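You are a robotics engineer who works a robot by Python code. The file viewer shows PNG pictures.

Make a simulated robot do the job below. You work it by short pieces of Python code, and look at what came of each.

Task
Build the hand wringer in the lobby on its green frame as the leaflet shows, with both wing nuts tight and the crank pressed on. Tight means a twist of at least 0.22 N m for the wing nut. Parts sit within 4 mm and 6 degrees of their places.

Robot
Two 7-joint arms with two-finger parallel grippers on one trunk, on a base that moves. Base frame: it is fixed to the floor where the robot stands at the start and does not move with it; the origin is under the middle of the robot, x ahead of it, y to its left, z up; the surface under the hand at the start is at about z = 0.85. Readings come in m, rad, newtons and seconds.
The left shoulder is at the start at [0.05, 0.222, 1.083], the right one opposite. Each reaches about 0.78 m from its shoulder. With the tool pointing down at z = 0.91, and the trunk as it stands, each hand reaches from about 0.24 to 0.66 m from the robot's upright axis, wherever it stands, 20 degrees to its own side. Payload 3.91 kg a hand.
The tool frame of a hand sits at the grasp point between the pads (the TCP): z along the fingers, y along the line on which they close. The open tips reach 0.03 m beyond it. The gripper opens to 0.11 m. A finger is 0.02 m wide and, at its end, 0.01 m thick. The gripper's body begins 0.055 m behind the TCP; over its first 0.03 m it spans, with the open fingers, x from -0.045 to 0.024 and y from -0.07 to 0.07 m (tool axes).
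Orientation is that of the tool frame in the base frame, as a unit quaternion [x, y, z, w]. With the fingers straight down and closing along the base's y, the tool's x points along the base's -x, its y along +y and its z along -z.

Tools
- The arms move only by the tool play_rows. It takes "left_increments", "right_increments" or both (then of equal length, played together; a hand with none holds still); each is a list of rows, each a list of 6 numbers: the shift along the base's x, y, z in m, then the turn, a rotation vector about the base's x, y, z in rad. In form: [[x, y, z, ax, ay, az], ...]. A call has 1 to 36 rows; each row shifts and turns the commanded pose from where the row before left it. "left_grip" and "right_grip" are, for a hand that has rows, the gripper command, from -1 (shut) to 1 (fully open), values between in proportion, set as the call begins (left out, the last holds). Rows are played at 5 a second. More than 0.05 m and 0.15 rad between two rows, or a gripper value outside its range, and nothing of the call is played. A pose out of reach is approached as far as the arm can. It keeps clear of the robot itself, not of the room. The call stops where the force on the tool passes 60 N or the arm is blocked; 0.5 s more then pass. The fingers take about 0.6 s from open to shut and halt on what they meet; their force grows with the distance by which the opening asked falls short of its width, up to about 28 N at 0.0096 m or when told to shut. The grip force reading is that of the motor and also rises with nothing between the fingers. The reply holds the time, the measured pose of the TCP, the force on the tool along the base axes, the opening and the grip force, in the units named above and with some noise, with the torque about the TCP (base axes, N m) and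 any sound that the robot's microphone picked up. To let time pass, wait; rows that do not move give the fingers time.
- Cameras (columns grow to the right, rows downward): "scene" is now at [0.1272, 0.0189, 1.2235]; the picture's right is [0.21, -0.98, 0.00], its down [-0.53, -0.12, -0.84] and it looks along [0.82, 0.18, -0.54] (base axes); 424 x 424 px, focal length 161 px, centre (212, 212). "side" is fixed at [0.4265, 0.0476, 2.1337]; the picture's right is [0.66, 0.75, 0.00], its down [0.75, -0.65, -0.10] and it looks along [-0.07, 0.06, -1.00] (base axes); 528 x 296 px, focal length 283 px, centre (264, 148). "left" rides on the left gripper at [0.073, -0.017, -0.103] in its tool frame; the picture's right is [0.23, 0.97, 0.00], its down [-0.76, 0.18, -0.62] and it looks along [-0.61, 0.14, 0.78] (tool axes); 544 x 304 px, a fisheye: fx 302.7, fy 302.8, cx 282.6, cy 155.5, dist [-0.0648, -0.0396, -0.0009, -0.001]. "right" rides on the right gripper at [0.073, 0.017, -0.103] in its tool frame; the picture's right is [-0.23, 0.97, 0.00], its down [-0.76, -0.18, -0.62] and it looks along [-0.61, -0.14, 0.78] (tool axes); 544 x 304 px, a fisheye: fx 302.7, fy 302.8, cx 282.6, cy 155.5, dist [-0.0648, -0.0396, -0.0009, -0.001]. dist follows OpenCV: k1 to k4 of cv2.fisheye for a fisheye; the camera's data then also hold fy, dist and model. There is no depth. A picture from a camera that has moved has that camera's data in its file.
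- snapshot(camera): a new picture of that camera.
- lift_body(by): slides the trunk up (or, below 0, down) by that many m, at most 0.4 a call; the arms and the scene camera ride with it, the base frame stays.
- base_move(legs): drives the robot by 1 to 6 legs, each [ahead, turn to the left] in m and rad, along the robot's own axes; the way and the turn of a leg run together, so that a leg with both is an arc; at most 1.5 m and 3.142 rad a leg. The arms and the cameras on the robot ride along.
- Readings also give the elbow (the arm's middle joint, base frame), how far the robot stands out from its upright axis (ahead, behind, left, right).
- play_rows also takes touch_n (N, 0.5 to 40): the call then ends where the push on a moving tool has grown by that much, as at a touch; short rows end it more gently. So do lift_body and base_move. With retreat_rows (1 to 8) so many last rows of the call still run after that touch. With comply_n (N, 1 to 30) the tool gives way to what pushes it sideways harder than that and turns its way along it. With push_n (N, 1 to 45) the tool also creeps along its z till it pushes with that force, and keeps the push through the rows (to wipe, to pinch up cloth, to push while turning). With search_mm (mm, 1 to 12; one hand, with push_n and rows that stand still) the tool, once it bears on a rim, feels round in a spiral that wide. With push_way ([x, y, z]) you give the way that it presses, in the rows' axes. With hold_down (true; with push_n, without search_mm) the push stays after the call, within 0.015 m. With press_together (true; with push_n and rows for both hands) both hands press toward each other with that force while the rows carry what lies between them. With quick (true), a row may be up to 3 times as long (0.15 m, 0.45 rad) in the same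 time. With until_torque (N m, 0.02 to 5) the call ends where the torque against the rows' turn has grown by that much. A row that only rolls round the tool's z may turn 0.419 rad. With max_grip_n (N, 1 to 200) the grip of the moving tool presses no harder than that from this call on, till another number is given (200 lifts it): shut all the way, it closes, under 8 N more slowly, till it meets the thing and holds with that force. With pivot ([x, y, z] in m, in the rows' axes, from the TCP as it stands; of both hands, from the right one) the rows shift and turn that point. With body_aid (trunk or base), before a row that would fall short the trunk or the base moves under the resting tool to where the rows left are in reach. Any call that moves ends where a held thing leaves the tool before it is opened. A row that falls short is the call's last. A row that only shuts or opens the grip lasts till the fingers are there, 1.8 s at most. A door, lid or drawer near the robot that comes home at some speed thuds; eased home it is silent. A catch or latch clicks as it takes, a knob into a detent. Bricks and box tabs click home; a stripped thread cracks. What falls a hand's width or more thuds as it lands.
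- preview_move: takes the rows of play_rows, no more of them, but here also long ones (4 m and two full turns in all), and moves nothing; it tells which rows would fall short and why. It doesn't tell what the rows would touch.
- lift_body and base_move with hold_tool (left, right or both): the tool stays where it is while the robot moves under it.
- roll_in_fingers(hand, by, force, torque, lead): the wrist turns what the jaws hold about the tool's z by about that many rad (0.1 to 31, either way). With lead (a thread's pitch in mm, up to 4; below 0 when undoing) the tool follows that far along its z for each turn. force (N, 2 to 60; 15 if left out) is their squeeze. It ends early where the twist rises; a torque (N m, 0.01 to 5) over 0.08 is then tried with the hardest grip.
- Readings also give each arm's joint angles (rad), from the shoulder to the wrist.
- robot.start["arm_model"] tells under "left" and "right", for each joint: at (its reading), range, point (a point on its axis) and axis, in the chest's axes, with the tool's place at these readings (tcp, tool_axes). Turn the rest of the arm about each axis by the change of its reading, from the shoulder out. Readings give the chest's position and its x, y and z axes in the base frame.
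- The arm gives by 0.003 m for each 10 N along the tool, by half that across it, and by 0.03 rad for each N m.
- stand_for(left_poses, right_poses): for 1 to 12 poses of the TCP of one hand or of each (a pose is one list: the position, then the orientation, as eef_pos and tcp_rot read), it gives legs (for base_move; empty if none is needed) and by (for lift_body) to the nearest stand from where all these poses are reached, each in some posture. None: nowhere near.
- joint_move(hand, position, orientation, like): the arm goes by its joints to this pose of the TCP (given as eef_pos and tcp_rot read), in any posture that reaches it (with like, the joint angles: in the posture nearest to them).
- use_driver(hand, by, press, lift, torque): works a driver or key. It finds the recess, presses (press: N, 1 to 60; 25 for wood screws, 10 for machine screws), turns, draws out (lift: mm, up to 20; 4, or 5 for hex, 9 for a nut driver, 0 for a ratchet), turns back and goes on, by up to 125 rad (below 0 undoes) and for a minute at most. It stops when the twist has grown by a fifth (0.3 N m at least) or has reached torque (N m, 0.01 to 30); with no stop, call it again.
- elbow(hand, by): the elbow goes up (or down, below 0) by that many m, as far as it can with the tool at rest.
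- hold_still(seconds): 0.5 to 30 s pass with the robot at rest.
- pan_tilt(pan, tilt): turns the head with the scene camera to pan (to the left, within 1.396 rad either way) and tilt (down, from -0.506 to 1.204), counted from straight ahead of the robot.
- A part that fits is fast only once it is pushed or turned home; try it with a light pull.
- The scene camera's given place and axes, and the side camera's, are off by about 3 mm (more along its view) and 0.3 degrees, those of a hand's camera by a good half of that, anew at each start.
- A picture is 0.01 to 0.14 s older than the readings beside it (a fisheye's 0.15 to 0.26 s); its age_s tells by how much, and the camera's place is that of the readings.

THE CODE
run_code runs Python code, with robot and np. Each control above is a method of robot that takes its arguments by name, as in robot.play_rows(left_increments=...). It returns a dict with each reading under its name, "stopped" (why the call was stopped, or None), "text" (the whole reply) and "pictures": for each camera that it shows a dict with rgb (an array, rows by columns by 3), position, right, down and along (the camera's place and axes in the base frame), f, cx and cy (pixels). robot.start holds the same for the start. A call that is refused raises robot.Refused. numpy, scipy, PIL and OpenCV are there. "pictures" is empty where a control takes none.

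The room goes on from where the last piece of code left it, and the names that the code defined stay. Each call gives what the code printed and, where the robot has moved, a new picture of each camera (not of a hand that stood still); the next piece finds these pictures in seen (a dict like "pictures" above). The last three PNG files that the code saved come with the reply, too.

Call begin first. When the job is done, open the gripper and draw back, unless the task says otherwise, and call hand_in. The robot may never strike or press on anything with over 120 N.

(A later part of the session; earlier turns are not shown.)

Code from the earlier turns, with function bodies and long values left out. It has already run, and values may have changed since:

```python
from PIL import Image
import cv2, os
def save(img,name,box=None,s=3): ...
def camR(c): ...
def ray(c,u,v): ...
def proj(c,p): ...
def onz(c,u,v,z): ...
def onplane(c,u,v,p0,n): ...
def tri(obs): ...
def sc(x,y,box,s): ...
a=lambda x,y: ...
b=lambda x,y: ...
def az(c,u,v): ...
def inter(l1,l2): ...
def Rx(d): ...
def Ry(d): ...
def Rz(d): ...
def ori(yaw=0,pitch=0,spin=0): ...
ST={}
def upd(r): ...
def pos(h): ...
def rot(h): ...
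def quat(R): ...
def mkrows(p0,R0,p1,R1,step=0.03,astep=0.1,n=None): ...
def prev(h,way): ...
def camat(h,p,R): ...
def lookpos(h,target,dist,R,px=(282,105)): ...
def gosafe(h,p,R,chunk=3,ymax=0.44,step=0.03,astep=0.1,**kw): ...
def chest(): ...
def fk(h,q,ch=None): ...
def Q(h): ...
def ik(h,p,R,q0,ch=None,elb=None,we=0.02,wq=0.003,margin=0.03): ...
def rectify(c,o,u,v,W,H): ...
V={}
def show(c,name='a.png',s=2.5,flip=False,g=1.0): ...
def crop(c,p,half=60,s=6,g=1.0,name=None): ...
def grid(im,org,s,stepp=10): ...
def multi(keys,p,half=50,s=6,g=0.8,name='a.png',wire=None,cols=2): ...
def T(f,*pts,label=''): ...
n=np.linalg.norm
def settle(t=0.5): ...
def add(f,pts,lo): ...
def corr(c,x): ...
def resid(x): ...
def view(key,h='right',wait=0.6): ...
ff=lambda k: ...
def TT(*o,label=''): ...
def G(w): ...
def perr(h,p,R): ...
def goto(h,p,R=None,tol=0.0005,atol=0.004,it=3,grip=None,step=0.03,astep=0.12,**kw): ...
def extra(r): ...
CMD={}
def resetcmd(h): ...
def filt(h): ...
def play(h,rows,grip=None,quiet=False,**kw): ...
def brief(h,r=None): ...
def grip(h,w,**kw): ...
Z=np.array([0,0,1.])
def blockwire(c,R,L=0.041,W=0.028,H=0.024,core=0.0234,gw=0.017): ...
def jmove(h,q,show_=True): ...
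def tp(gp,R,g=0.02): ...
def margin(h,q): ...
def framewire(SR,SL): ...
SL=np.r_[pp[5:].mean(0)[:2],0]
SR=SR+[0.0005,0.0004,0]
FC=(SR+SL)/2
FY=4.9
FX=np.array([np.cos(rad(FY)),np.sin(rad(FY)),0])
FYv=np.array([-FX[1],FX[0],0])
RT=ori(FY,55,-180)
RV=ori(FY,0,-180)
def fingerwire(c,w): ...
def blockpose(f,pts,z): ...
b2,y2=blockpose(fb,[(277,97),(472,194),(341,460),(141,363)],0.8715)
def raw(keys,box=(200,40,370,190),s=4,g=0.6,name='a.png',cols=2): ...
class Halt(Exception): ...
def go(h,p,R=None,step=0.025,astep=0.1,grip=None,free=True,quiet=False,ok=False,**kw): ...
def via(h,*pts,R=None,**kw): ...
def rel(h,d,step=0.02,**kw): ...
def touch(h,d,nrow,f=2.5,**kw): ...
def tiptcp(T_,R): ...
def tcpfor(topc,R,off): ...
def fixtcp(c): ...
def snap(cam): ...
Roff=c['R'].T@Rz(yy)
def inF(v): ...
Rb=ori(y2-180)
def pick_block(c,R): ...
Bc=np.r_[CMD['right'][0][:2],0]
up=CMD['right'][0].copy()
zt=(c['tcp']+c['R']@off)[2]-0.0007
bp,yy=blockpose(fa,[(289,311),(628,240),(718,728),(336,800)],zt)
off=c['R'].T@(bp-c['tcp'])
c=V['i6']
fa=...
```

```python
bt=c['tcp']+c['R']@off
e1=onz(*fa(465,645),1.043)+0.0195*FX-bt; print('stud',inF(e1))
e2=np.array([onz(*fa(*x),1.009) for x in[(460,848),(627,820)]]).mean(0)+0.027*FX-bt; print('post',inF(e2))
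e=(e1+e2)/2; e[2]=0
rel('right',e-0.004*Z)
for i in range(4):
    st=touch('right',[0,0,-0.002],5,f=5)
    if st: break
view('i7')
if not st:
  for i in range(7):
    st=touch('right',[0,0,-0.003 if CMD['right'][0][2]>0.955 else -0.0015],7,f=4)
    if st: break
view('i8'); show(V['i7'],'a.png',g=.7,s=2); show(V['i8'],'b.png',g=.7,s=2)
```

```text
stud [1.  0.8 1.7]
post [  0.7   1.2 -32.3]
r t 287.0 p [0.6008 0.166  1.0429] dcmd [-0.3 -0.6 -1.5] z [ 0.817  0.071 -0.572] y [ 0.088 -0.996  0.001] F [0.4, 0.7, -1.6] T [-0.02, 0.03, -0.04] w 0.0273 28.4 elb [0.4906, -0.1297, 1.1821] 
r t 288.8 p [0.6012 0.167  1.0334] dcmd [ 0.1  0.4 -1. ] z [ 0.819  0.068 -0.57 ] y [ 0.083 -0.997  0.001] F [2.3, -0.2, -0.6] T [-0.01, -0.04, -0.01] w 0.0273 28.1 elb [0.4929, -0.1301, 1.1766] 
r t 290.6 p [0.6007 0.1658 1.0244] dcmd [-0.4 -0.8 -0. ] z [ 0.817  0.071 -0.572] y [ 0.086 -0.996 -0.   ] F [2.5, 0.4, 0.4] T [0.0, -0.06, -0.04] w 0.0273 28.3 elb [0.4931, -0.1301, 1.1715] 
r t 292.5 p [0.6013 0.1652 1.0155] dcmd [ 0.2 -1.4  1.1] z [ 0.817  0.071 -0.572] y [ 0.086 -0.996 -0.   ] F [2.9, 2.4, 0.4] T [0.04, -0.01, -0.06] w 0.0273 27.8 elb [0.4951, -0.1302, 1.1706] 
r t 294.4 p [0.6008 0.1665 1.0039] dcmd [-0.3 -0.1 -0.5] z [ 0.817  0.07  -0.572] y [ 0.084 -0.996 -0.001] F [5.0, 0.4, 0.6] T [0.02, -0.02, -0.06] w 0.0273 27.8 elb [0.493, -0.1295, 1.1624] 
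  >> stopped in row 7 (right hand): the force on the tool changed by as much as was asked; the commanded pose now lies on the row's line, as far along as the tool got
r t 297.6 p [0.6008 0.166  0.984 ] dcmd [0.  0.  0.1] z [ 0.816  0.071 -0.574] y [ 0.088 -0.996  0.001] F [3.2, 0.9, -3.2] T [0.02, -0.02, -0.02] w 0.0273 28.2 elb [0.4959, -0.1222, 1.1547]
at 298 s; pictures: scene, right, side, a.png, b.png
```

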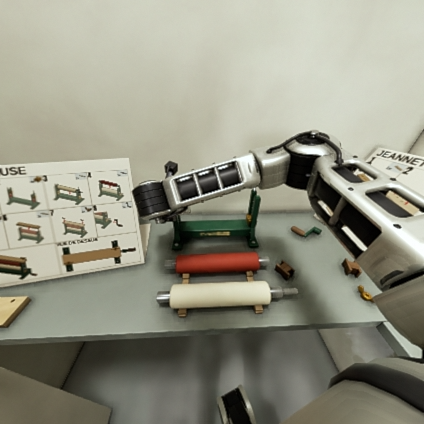

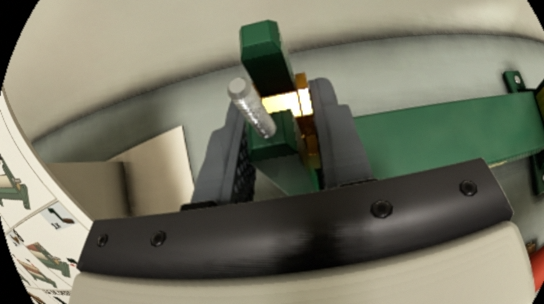

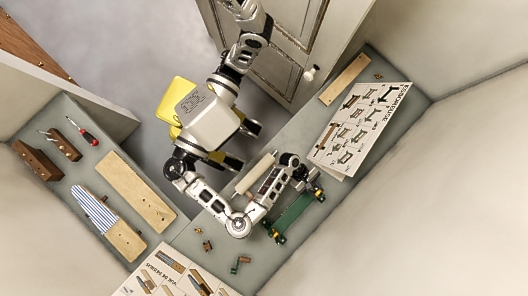

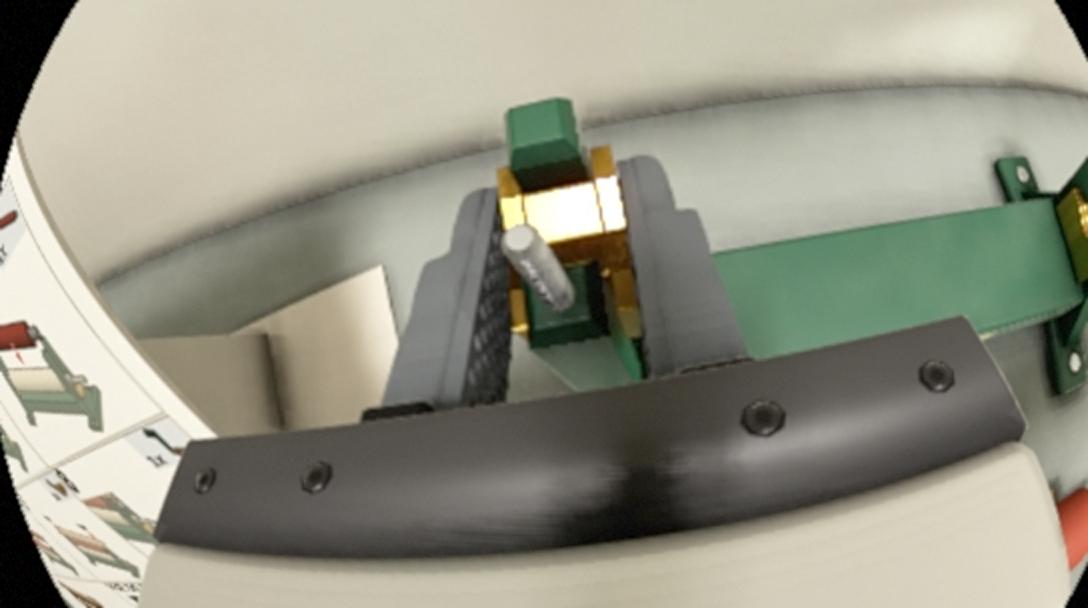

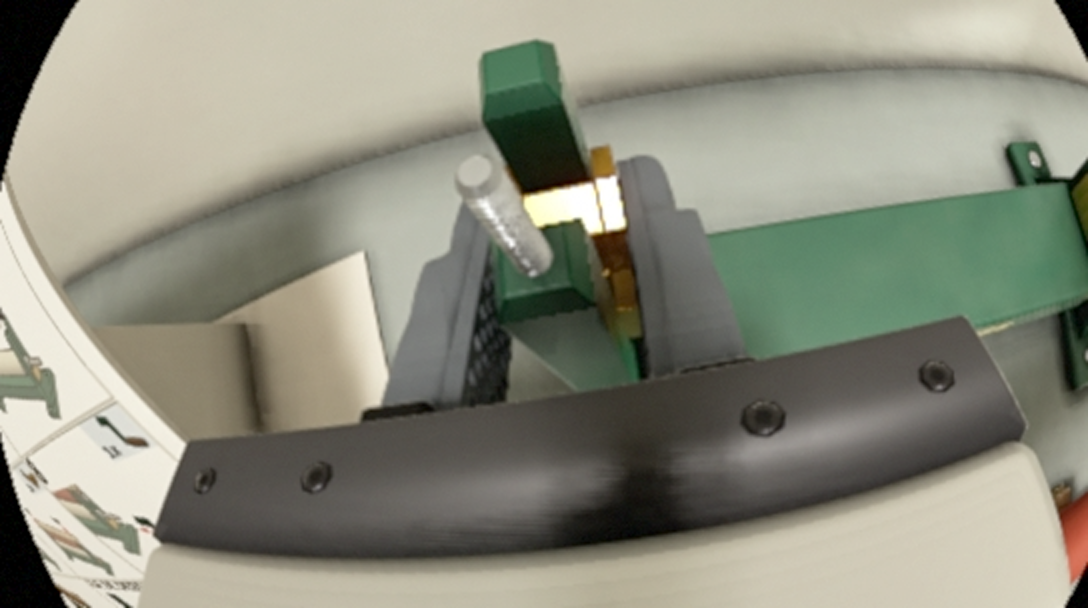

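```python
def meanF(h='right'):
    r=settle(); return np.array(r[h+'_wrist_force'],float) if h+'_mean force' not in r else np.array(r[h+'_mean force'],float)
def descend(h,zend,zslow,f=4,k=0.00025,stepz=0.003,nr=5,maxit=14):
    for i in range(maxit):
        F=meanF(h); lat=np.r_[F[:2],0]
        if n(lat)>1.2: play(h,[np.r_[np.clip(lat*k,-0.0015,0.0015),0,0,0]],quiet=True)
        z=CMD[h][0][2]
        if z<zend: return False
        dz=stepz if z-nr*stepz>zslow else 0.0015
        st=touch(h,[0,0,-dz],nr+(2 if dz<0.002 else 0),f=f)
        if st and pos(h)[2]<zslow: return True
        if st: print('   rub'); 
    return False
print(descend('right',0.92,0.938))
view('i8'); show(V['i8'],'b.png',g=.7,s=2)
```

```text
r t 300.8 p [0.6009 0.1672 0.9718] dcmd [-0.5  1.1  2.9] z [ 0.816  0.069 -0.574] y [ 0.085 -0.996  0.001] F [0.2, 0.1, -1.4] T [-0.01, 0.03, -0.01] w 0.0273 27.7 elb [0.4952, -0.1249, 1.148] 
r t 303.3 p [0.6013 0.166  0.9576] dcmd [-0.1 -0.1  3.7] z [ 0.817  0.071 -0.572] y [ 0.088 -0.996  0.001] F [0.1, 0.2, -1.0] T [0.0, 0.06, 0.01] w 0.0273 28.1 elb [0.4998, -0.1227, 1.1383] 
r t 305.9 p [0.6001 0.1662 0.9415] dcmd [-1.3  0.1  2.6] z [ 0.817  0.071 -0.572] y [ 0.088 -0.996  0.001] F [2.1, -1.1, -1.7] T [-0.02, 0.03, 0.01] w 0.0273 28.1 elb [0.4964, -0.1195, 1.131] 
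r t 308.9 p [0.6014 0.165  0.9307] dcmd [-0.4 -1.   2.3] z [ 0.817  0.071 -0.572] y [ 0.086 -0.996 -0.   ] F [0.2, 2.6, -0.2] T [-0.01, 0.03, -0.05] w 0.0273 28.6 elb [0.4996, -0.1159, 1.1217] 
  >> stopped in row 5 (right hand): the force on the tool changed by as much as was asked; the commanded pose now lies on the row's line, as far along as the tool got
r t 311.7 p [0.6017 0.166  0.9272] dcmd [0. 0. 0.] z [ 0.817  0.071 -0.572] y [ 0.088 -0.996  0.001] F [-0.4, 0.4, -0.2] T [0.02, 0.01, 0.0] w 0.0273 28.2 elb [0.4984, -0.1213, 1.1206] 
True
at 312 s; pictures: scene, right, side, b.png
```

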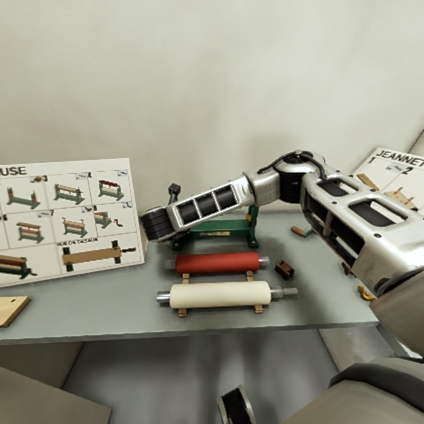

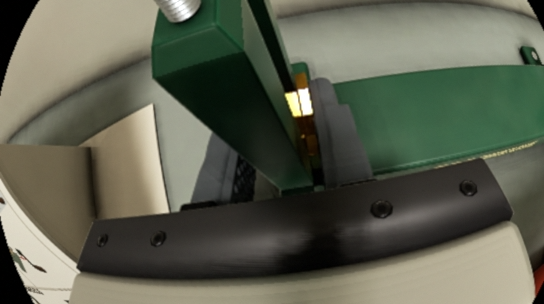

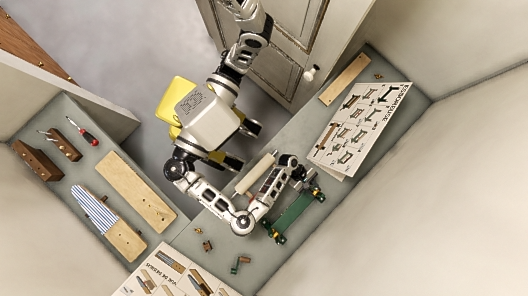

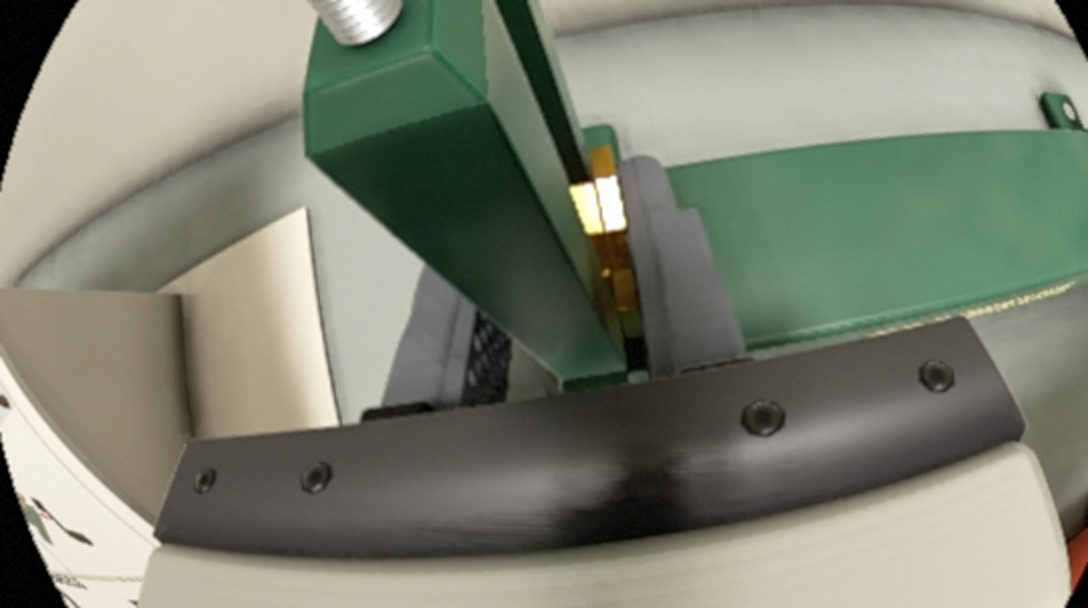

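```python
grip('right',0.046)
rel('right',[0,0,0.02],step=0.01); rel('right',[0,0,0.14],step=0.025); view('j1')
go('right',[0.50,0.10,1.06],ori(5,35,-180),grip=1,free=False,quiet=True)
for k,p_,R_ in [('L1',[0.44,0.14,0.99],ori(5,25,-180)),('L2',[0.48,0.11,0.99],ori(5,0,-180)),('M1',[0.47,0.03,1.06],ori(5,20,-180)),('R2',[0.49,-0.09,0.99],ori(5,0,-180)),('R1',[0.46,-0.10,0.99],ori(5,25,-180))]:
    go('right',p_,R_); view(k)
fa=multi(['L1','L2'],[0.425,0.15,0.885],half=110,s=3,g=0.8,name='a.png')
fb=multi(['R1','R2'],[0.445,-0.11,0.885],half=110,s=3,g=0.8,name='b.png')
show(V['M1'],'c.png')
```

```text
>> left_mean force: [0.07, -0.33, 0.19] | right_mean force: [-0.06, 0.02, -0.01]
r t 313.5 p [0.6017 0.166  0.9272] dcmd [0. 0. 0.] z [ 0.817  0.071 -0.572] y [ 0.088 -0.996  0.001] F [-0.3, 0.8, 0.0] T [-0.03, -0.01, 0.02] w 0.0462 0.1 elb [0.4984, -0.1213, 1.1206] 
r t 315.0 p [0.6031 0.1655 0.9488] dcmd [ 0.7 -0.3  0.8] z [ 0.817  0.071 -0.572] y [ 0.088 -0.996  0.001] F [0.4, 1.1, -0.1] T [-0.01, 0.02, 0.0] w 0.0462 0.0 elb [0.4965, -0.1193, 1.1316] 
r t 317.1 p [0.6015 0.1645 1.0866] dcmd [-0.6 -0.8 -0.9] z [ 0.817  0.069 -0.572] y [ 0.085 -0.996  0.001] F [-0.1, -1.2, -0.4] T [-0.01, 0.0, 0.04] w 0.0462 0.0 elb [0.4838, -0.1358, 1.2001] 
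r t 321.2 p [0.4405 0.1427 0.9897] dcmd [ 0.4  2.  -0.2] z [ 0.423  0.037 -0.906] y [ 0.084 -0.996 -0.002] F [0.0, 0.2, -0.7] T [0.0, -0.01, 0.0] w 0.1097 0.1 elb [0.4944, -0.1215, 1.1759] 
r t 323.8 p [0.4808 0.1116 0.9912] dcmd [0.6 1.3 1. ] z [-0.002  0.008 -1.   ] y [ 0.086 -0.996 -0.008] F [-0.7, 0.2, -0.5] T [-0.01, 0.02, 0.04] w 0.1097 0.0 elb [0.5029, -0.1727, 1.141] 
r t 326.3 p [0.4687 0.0294 1.0608] dcmd [-1.  -0.5  0.6] z [ 0.342  0.027 -0.939] y [ 0.087 -0.996  0.003] F [-0.6, -0.6, -0.5] T [-0.03, -0.03, 0.0] w 0.1097 0.0 elb [0.4765, -0.2509, 1.1958] 
r t 329.1 p [ 0.4904 -0.0894  0.9897] dcmd [ 0.3  0.5 -0.2] z [ 0.002  0.006 -1.   ] y [ 0.084 -0.996 -0.006] F [0.1, 0.4, -0.2] T [-0.01, 0.01, 0.04] w 0.1097 0.0 elb [0.4269, -0.3662, 1.1288] 
  >> right hand out of reach, approached as far as the arm can: row 5 (row 5: joint 4 at its end (1 is at the shoulder); short by 0.009 m and 0.087 rad)
r t 331.0 p [ 0.4678 -0.0971  0.9914] dcmd [0. 0. 0.] z [ 0.334  0.03  -0.942] y [ 0.083 -0.997 -0.002] F [-0.1, -0.4, 0.7] T [0.0, -0.02, 0.01] w 0.1097 0.0 elb [0.4079, -0.3863, 1.131] 
Traceback (most recent call last):
  File "code49", line 6, in <module>
    go('right',p_,R_); view(k)
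    ~~^^^^^^^^^^^^^^^
  File "code36", line 6, in go
    if (r['stopped'] or 'out of reach' in r['text']) and not ok: brief(h); raise Halt(r['stopped'])
                                                                           ^^^^^^^^^^^^^^^^^^^^^^^^
Halt: None
at 331 s; pictures: scene, right, side
```

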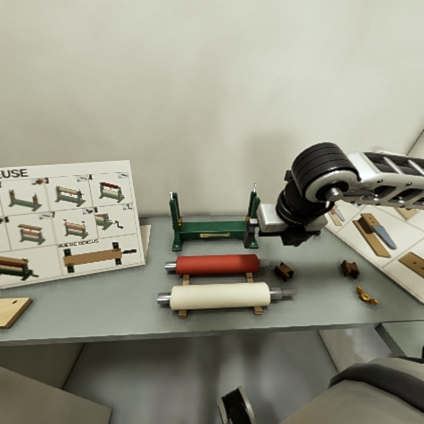

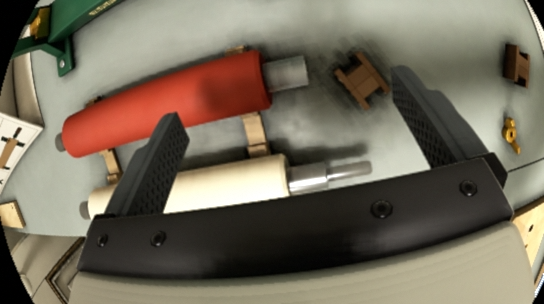

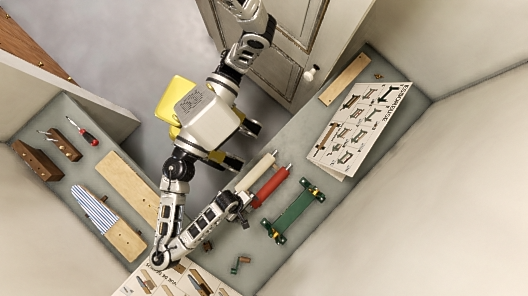

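```python
view('R1')
fa=multi(['L1','L2'],[0.425,0.15,0.885],half=90,s=4,g=0.8,name='a.png')
fb=multi(['R1','R2'],[0.445,-0.11,0.885],half=90,s=4,g=0.8,name='b.png')
show(V['M1'],'c.png')
```

```text
at 332 s; pictures: scene, side, a.png, b.png, c.png
```

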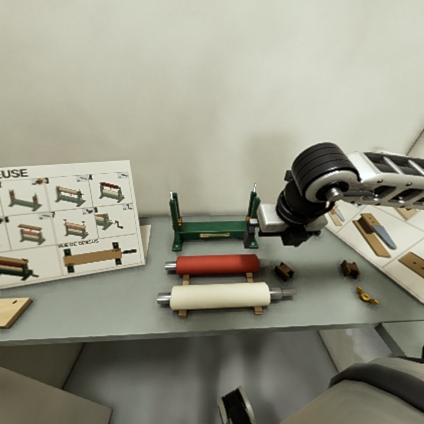

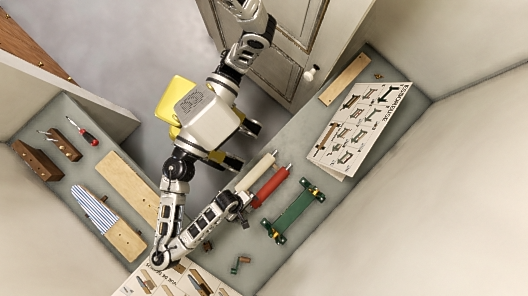

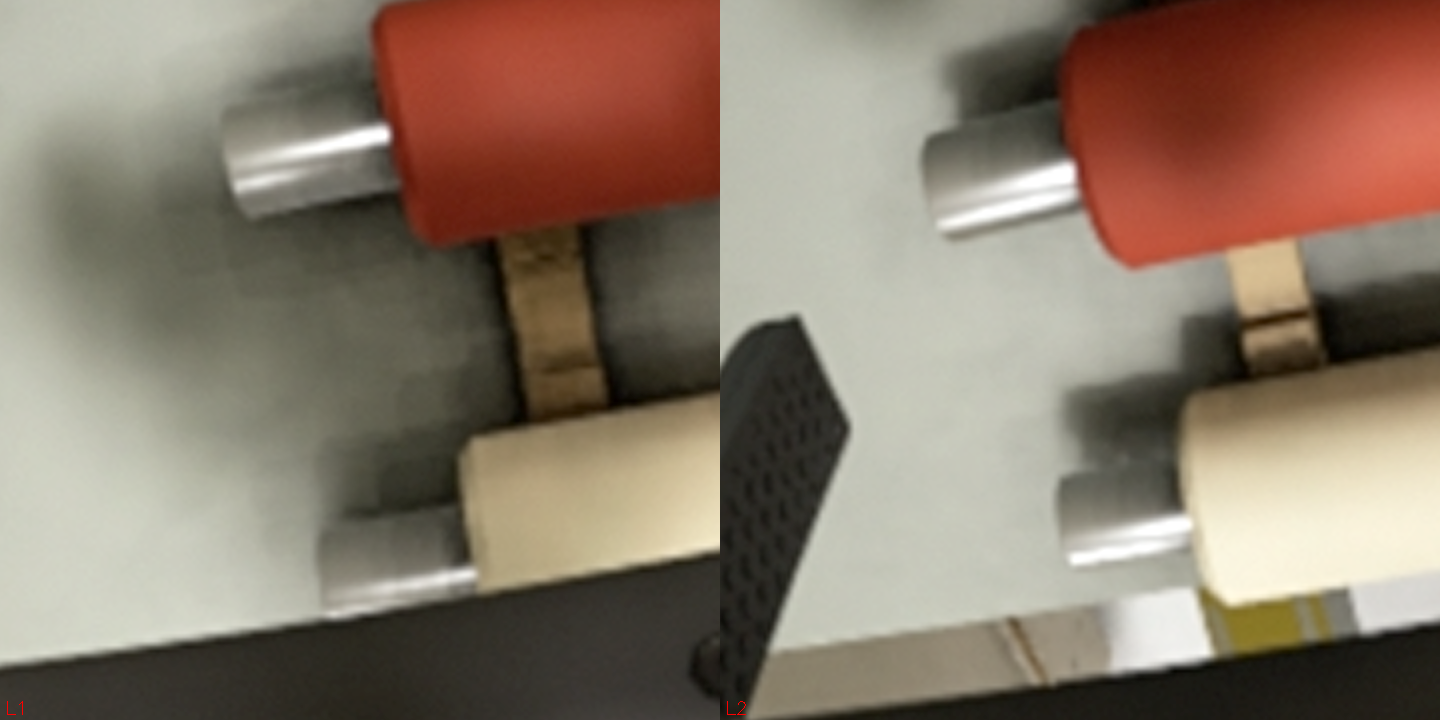

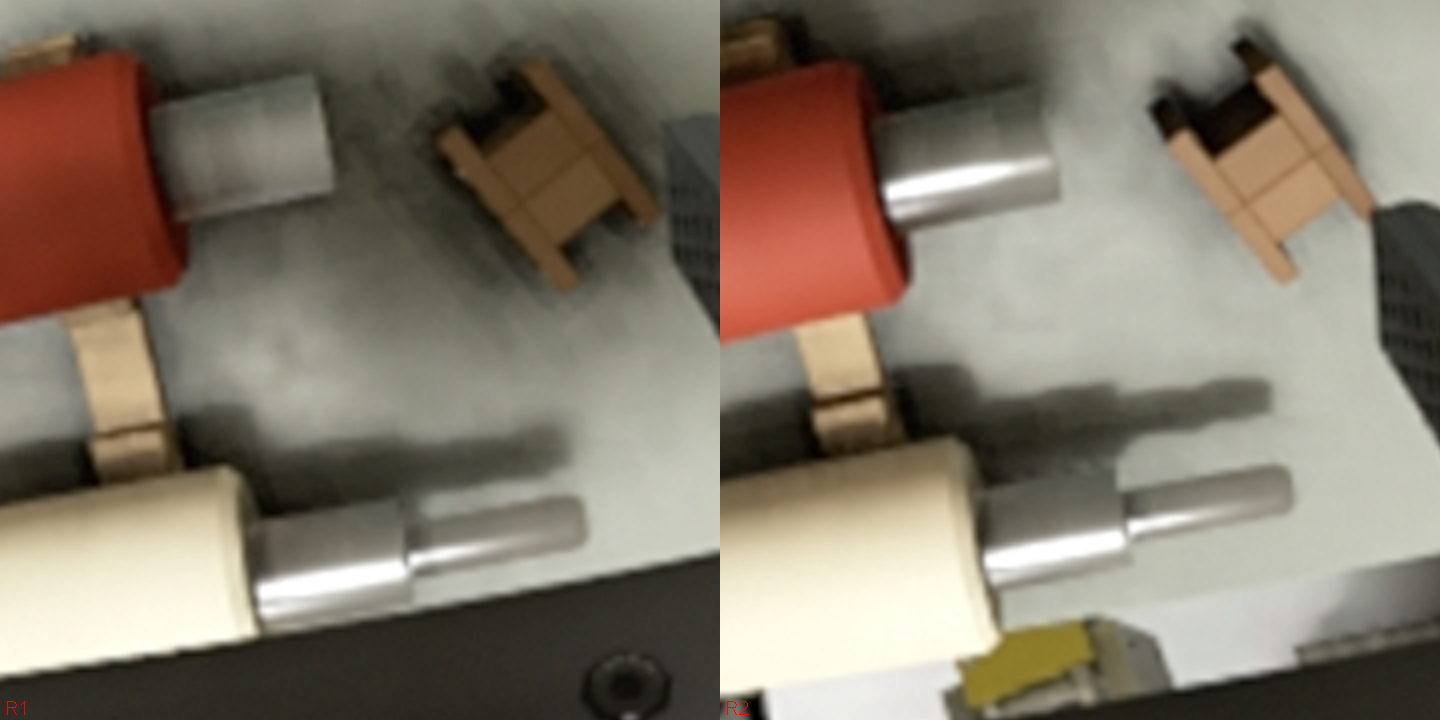

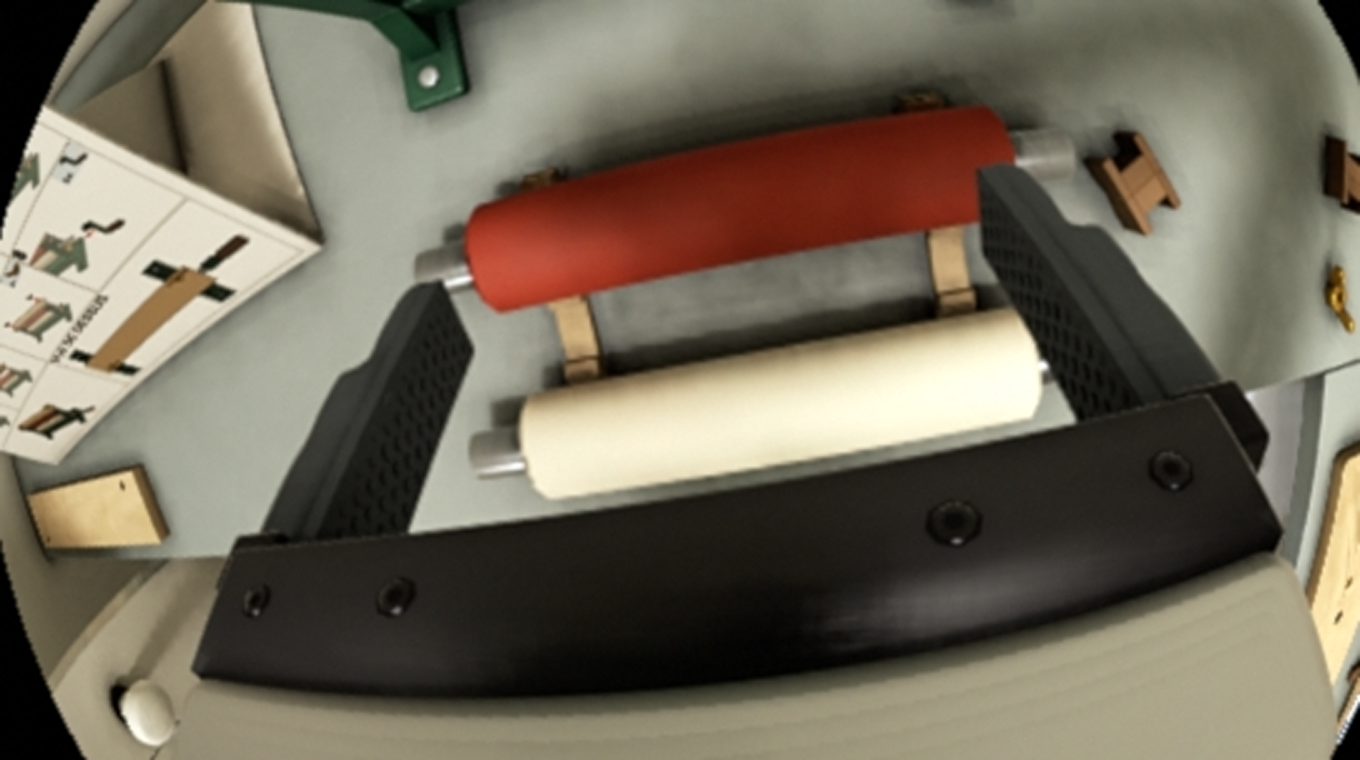

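```python
mid=lambda a,b:((a[0]+b[0])/2,(a[1]+b[1])/2)
T(fa,mid((222,117),(252,219)),mid((929,140),(951,239)),label='red L end')
T(fb,mid((314,73),(333,189)),mid((1038,84),(1060,198)),label='red R end')
T(fb,mid((582,494),(588,543)),mid((1291,463),(1296,510)),label='spigot end')
T(fb,mid((402,497),(413,601)),mid((1116,466),(1133,565)),label='white shoulder')
T(fb,mid((118,53),(178,288)),mid((843,61),(900,304)),label='red body R')
T(fa,mid((388,5),(432,248)),mid((1085,28),(1133,269)),label='red body L')
for z in (0.885,):
    def seg(f,a,b): 
        p,q=onz(*f(*a),z),onz(*f(*b),z); c_=f(*a)[0]; r1,r2=ray(*f(*a)),ray(*f(*b)); m=r1+r2; m/=n(m); t=(z-c_['position'][2])/m[2]
        return (c_['position']+t*m).round(4), round(2*t*np.sin(np.arccos(r1@r2)/2),4)
    print('red L',seg(fa,(222,117),(252,219)),seg(fa,(929,140),(951,239)))
    print('red R',seg(fb,(314,73),(333,189)),seg(fb,(1038,84),(1060,198)))
    print('red body L',seg(fa,(388,5),(432,248)),seg(fa,(1085,28),(1133,269)))
    print('red body R',seg(fb,(118,53),(178,288)),seg(fb,(843,61),(900,304)))
    print('white L',seg(fa,(1062,479),(1074,567)),'body',seg(fa,(1197,394),(1230,606)))
    print('white R',seg(fb,(402,497),(413,601)),seg(fb,(1116,466),(1133,565)),'body',seg(fb,(950,437),(985,655)),seg(fb,(222,466),(240,680)))
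    print('spigot',seg(fb,(582,494),(588,543)),seg(fb,(1291,463),(1296,510)))
```

```text
red L end [0.4647 0.1704 0.8783] [[-0.7, -0.1], [0.7, 0.1]]
red R end [ 0.4895 -0.1085  0.8804] [[0.5, -0.1], [-0.5, 0.1]]
spigot end [ 0.4066 -0.1536  0.8813] [[0.7, -0.2], [-0.6, 0.1]]
white shoulder [ 0.4042 -0.116   0.8817] [[0.5, -0.1], [-0.5, 0.1]]
red body R [ 0.4864 -0.0752  0.8821] [[1.0, -0.3], [-1.0, 0.3]]
red body L [0.4683 0.1359 0.8806] [[-0.3, -0.0], [0.3, 0.1]]
red L (array([0.4645, 0.1686, 0.885 ]), np.float64(0.0203)) (array([0.4676, 0.1688, 0.885 ]), np.float64(0.0197))
red R (array([ 0.4898, -0.1082,  0.885 ]), np.float64(0.0221)) (array([ 0.4912, -0.1087,  0.885 ]), np.float64(0.0212))
red body L (array([0.4682, 0.1354, 0.885 ]), np.float64(0.0464)) (array([0.4702, 0.1354, 0.885 ]), np.float64(0.0461))
red body R (array([ 0.4866, -0.0749,  0.885 ]), np.float64(0.0462)) (array([ 0.4878, -0.0763,  0.885 ]), np.float64(0.0461))
white L (array([0.3834, 0.1622, 0.885 ]), np.float64(0.0199)) body (array([0.3854, 0.1289, 0.885 ]), np.float64(0.0469))
white R (array([ 0.4055, -0.1155,  0.885 ]), np.float64(0.0211)) (array([ 0.4068, -0.1162,  0.885 ]), np.float64(0.0213)) body (array([ 0.4034, -0.0822,  0.885 ]), np.float64(0.0472)) (array([ 0.404 , -0.0793,  0.885 ]), np.float64(0.0438))
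spigot (array([ 0.4081, -0.1523,  0.885 ]), np.float64(0.01)) (array([ 0.4095, -0.1532,  0.885 ]), np.float64(0.0101))
at 332 s; pictures: none, as the robot has not moved
```

```python
WC=np.array([0.392,0.0235,0.881]); RC=np.array([0.4775,0.0306,0.881]); RR=ori(FY-90)
go('right',[0.46,0.0,1.0],ori(FY-180),free=False,quiet=True,grip=G(0.068))
go('right',np.r_[WC[:2],0.97]-0.002*FYv,RR,astep=0.14)
go('right',np.r_[WC[:2],0.94]-0.002*FYv,RR); view('wg')
def cylwire(c,ax,segs):
    ax=np.array(ax); u=np.cross(ax,Z); u/=n(u); v=np.cross(u,ax); out=[]
    for s0,s1,r in segs:
        for s_ in(s0,s1): out.append(np.array([c+s_*ax+r*(np.cos(t)*u+np.sin(t)*v) for t in np.linspace(0,2*np.pi,17)]))
        for sg in(-1,1): out.append(np.array([c+s0*ax+sg*r*u,c+s1*ax+sg*r*u]))
    return out
def over(c,wire,name='a.png',s=2.5,g=0.8):
    im=cv2.resize((255*(c['rgb']/255.)**g).astype(np.uint8),None,fx=s,fy=s,interpolation=cv2.INTER_CUBIC)
    for seg in wire:
        seg=np.array(seg); pts=np.concatenate([np.linspace(seg[i],seg[i+1],10) for i in range(len(seg)-1)])
        uv=proj(c,pts)*s+(s-1)/2; ok=(np.abs(uv)<2500).all(1)
        for j in range(len(uv)-1):
            if ok[j] and ok[j+1]: cv2.line(im,tuple(np.round(uv[j]*16).astype(int).tolist()),tuple(np.round(uv[j+1]*16).astype(int).tolist()),(0,255,255),1,cv2.LINE_AA,4)
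    Image.fromarray(im).save(name)
WS=[(-0.108,0.108,0.0235),(-0.14,0.14,0.011)]
over(V['wg'],cylwire(WC,FYv,WS+[(-0.177,-0.14,0.005)])+cylwire(RC,FYv,WS))
over(V['M1'],cylwire(WC,FYv,WS+[(-0.177,-0.14,0.005)])+cylwire(RC,FYv,WS),'b.png')
```

```text
r t 336.3 p [0.393  0.0201 0.9703] dcmd [ 0.4 -0.7  0.1] z [ 0.006  0.    -1.   ] y [0.996 0.086 0.006] F [-0.7, 0.0, 0.2] T [-0.01, 0.03, 0.02] w 0.0681 0.1 elb [0.4918, -0.246, 1.1277] 
r t 337.6 p [0.3914 0.02   0.9393] dcmd [-0.5 -1.  -0.5] z [-0.001  0.001 -1.   ] y [ 0.996  0.086 -0.001] F [-0.5, -0.4, 0.0] T [0.0, 0.01, 0.01] w 0.0681 0.0 elb [0.4914, -0.2454, 1.1122]
at 338 s; pictures: scene, right, side, a.png, b.png
```

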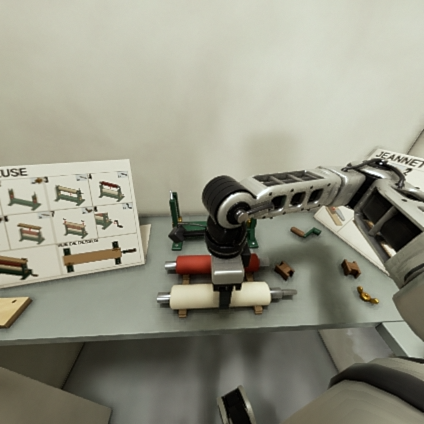

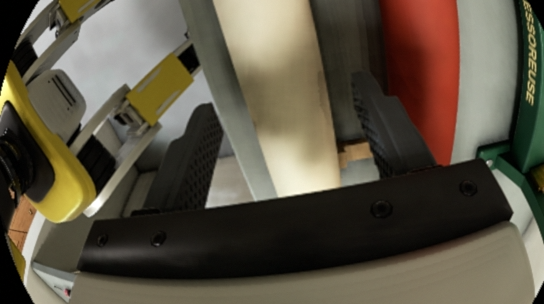

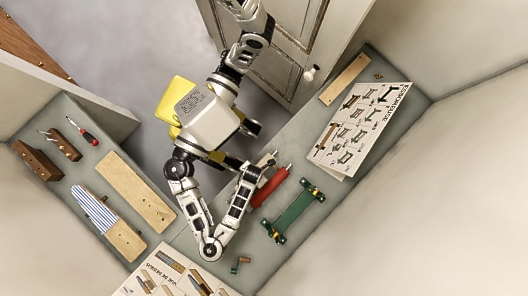

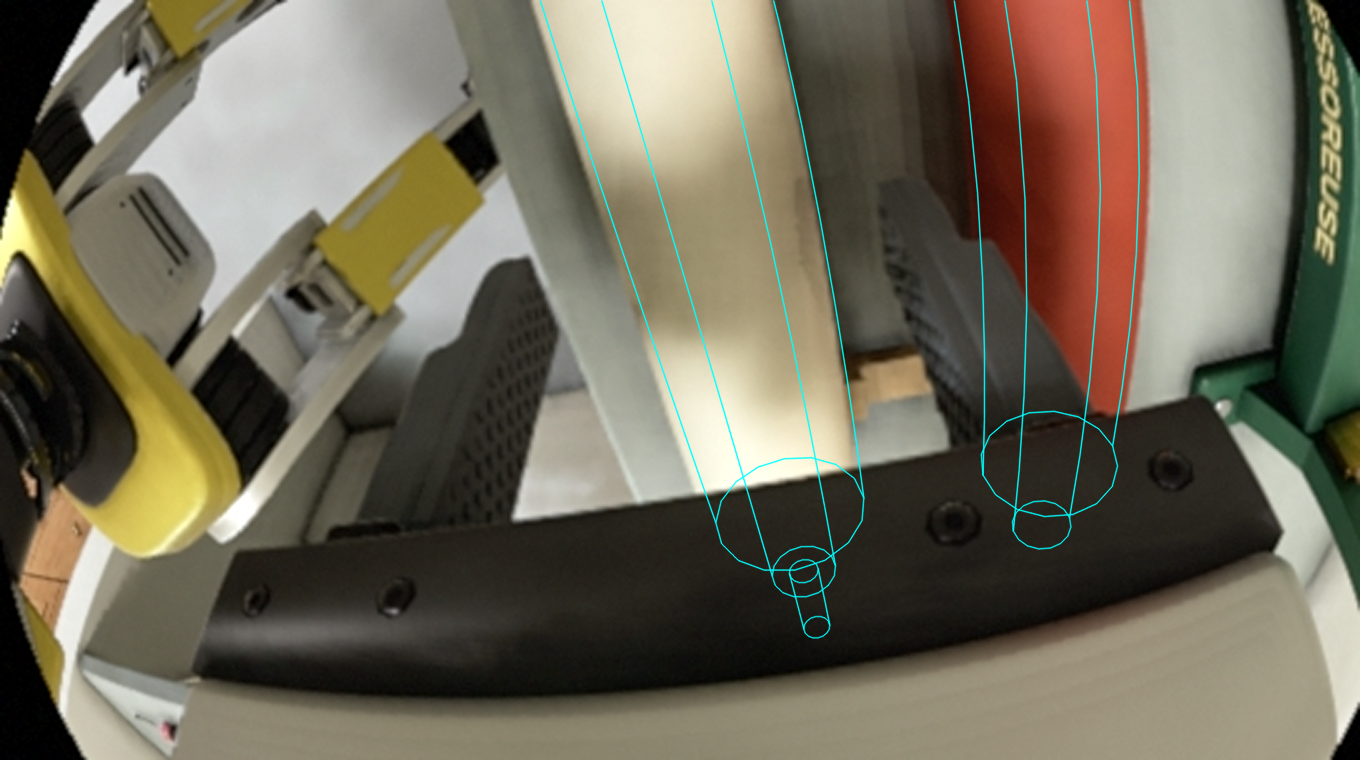

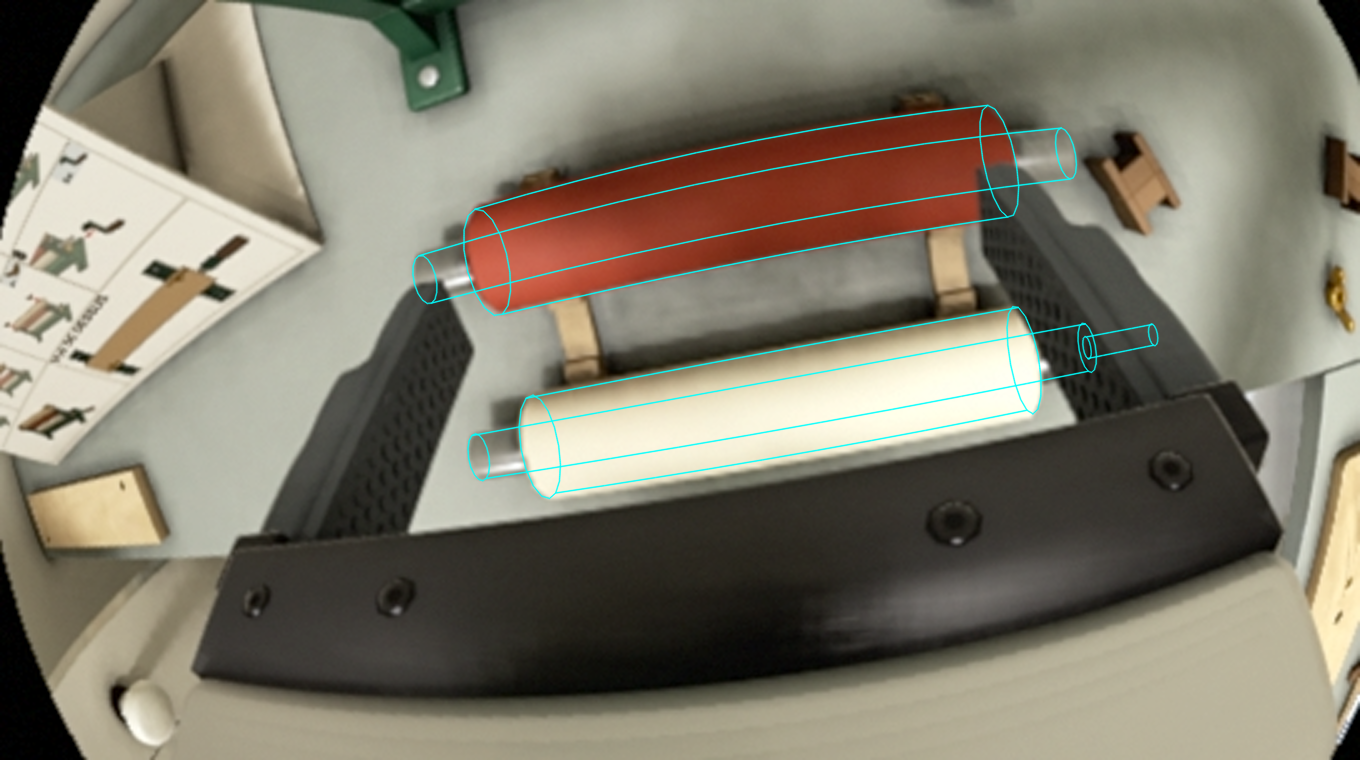

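```python
go('right',np.r_[WC[:2],0.886]-0.002*FYv,RR,step=0.01,touch_n=4)
grip('right',0); gp=(pos('right')+CMD['right'][0])/2; offW=WC-gp; print(inF(offW))
rel('right',[0,0,0.012],step=0.004); r=settle(2); brief('right'); print(r['text'][-300:]); view('wh')
save(snap('scene'),'a.png',(130,200,330,340),6)
```

```text
r t 341.2 p [0.39   0.0239 0.8859] dcmd [-1.6  1.8 -0.1] z [-0.004 -0.002 -1.   ] y [ 0.996  0.086 -0.004] F [0.5, 0.1, -0.6] T [-0.01, 0.0, 0.01] w 0.0681 0.1 elb [0.4961, -0.2445, 1.0817] 
  >> left_mean force: [-0.15, -0.22, 0.04] | right_mean force: [0.46, -0.27, 0.34]
r t 342.8 p [0.3906 0.0235 0.8866] dcmd [-1.   1.4  0.6] z [-0.003 -0.    -1.   ] y [ 0.997  0.083 -0.003] F [0.0, -0.4, 0.0] T [0.03, 0.03, 0.01] w 0.0474 28.8 elb [0.4937, -0.2473, 1.0832] 
[ 0.9  0.6 -5.3]
r t 344.4 p [0.3932 0.023  0.8986] dcmd [1.3 0.7 0.5] z [-0.003 -0.    -1.   ] y [ 0.997  0.083 -0.003] F [-0.9, 0.1, -7.7] T [-0.04, 0.0, 0.0] w 0.0474 28.0 elb [0.4923, -0.2504, 1.0866] 
r t 346.4 p [0.3933 0.023  0.8985] dcmd [1.4 0.7 0.4] z [-0.003 -0.    -1.   ] y [ 0.997  0.083 -0.003] F [0.2, -0.6, -5.7] T [-0.01, 0.01, -0.05] w 0.0474 27.8 elb [0.4923, -0.2504, 1.0866] 
4, 1.0866]
trunk travel left (down, up): [-0.346, 0.136]
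robot x, y, heading: [0.0754, 0.0152, 0.395]
stands out: [0.359, 0.293, 0.301, 0.463]
chest position: [0.0745, 0.0151, 1.1022]
chest axes: [[0.9232, 0.3844, -0.0003], [-0.3844, 0.9232, 0.0001], [0.0004, 0.0, 1.0]]
head pan, tilt: [-0.351, 0.6]
at 347 s; pictures: scene, right, side, a.png
```

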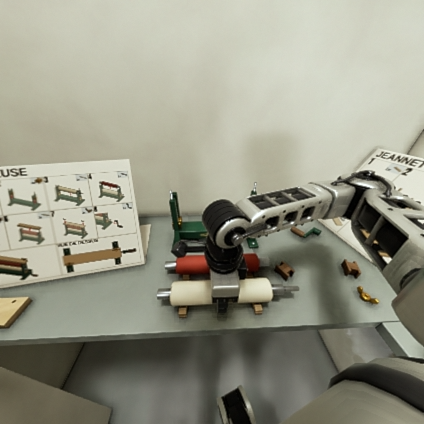

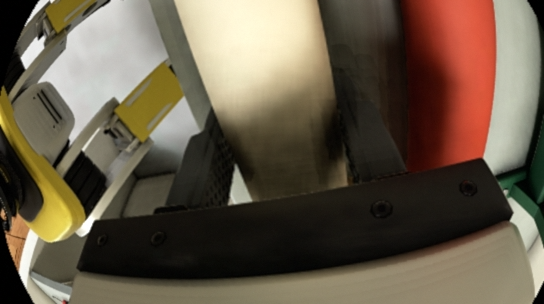

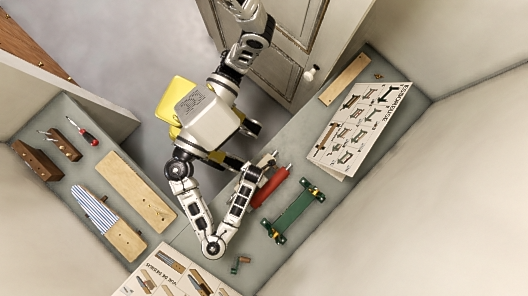

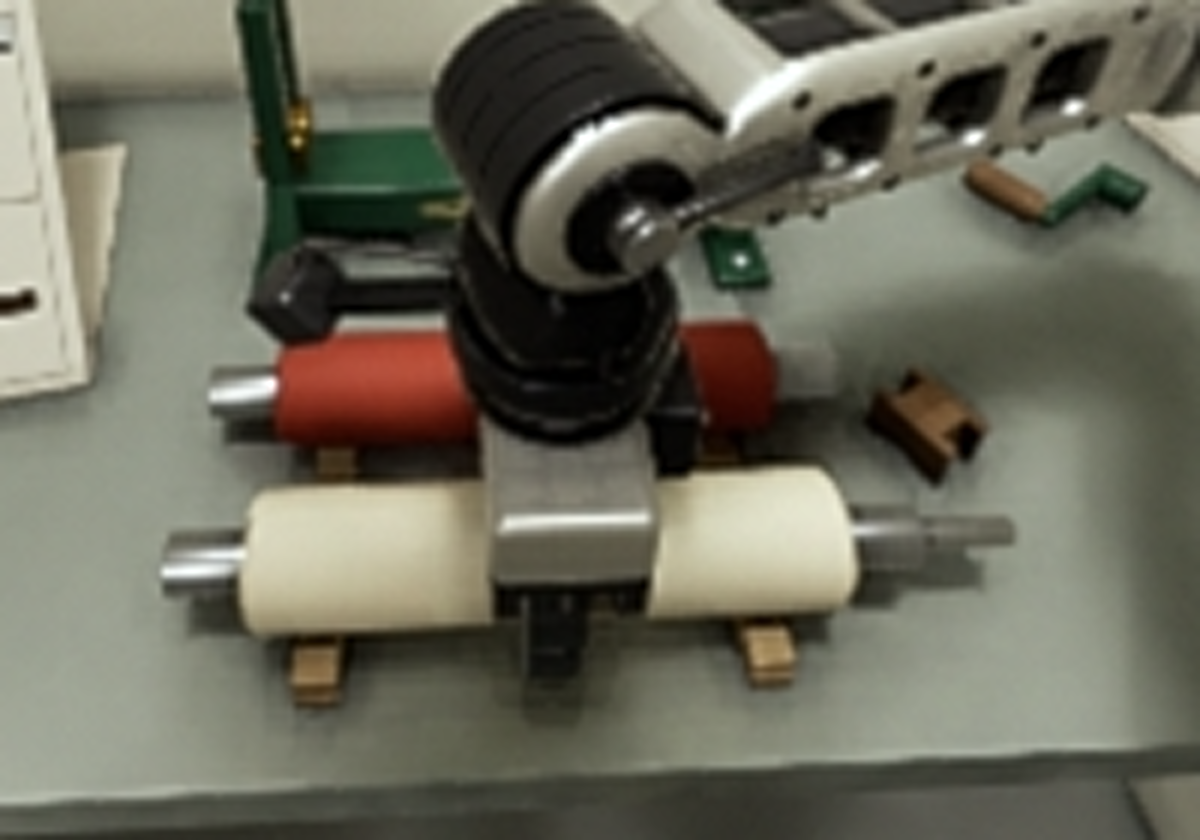

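```python
tW=lambda z: FC+z*Z-offW
via('right',np.r_[CMD['right'][0][:2],0.96],[0.47,0.03,1.075],R=RR,step=0.015)
go('right',tW(1.075),RR,step=0.015); view('w2'); s1=snap('scene')
go('right',tW(1.03),RR,step=0.005,touch_n=3); view('w3'); s2=snap('scene'); d2=snap('side')
def overc(c,wire,box,s,name):
    over(c,wire,'/tmp/o.jpg',s,1); im=np.array(Image.open('/tmp/o.jpg')); Image.fromarray(im[box[1]*s:box[3]*s,box[0]*s:box[2]*s]).save(name)
save(s2,'a.png',(150,150,290,260),8); save(d2,'b.png',(240,165,340,260),10)
```

```text
r t 354.5 p [0.6224 0.042  1.0802] dcmd [-1.2  0.3 -0.1] z [-0.003 -0.    -1.   ] y [ 0.997  0.083 -0.003] F [0.1, -0.8, -7.2] T [-0.02, -0.04, 0.0] w 0.0474 27.6 elb [0.4891, -0.2022, 1.1926] 
r t 357.8 p [0.6228 0.041  1.0361] dcmd [-0.9 -0.5  0.7] z [-0.003 -0.    -1.   ] y [ 0.997  0.083 -0.003] F [-1.1, 0.0, -6.9] T [0.01, -0.01, -0.01] w 0.0474 27.9 elb [0.4958, -0.2103, 1.1759]
at 358 s; pictures: scene, right, side, a.png, b.png
```

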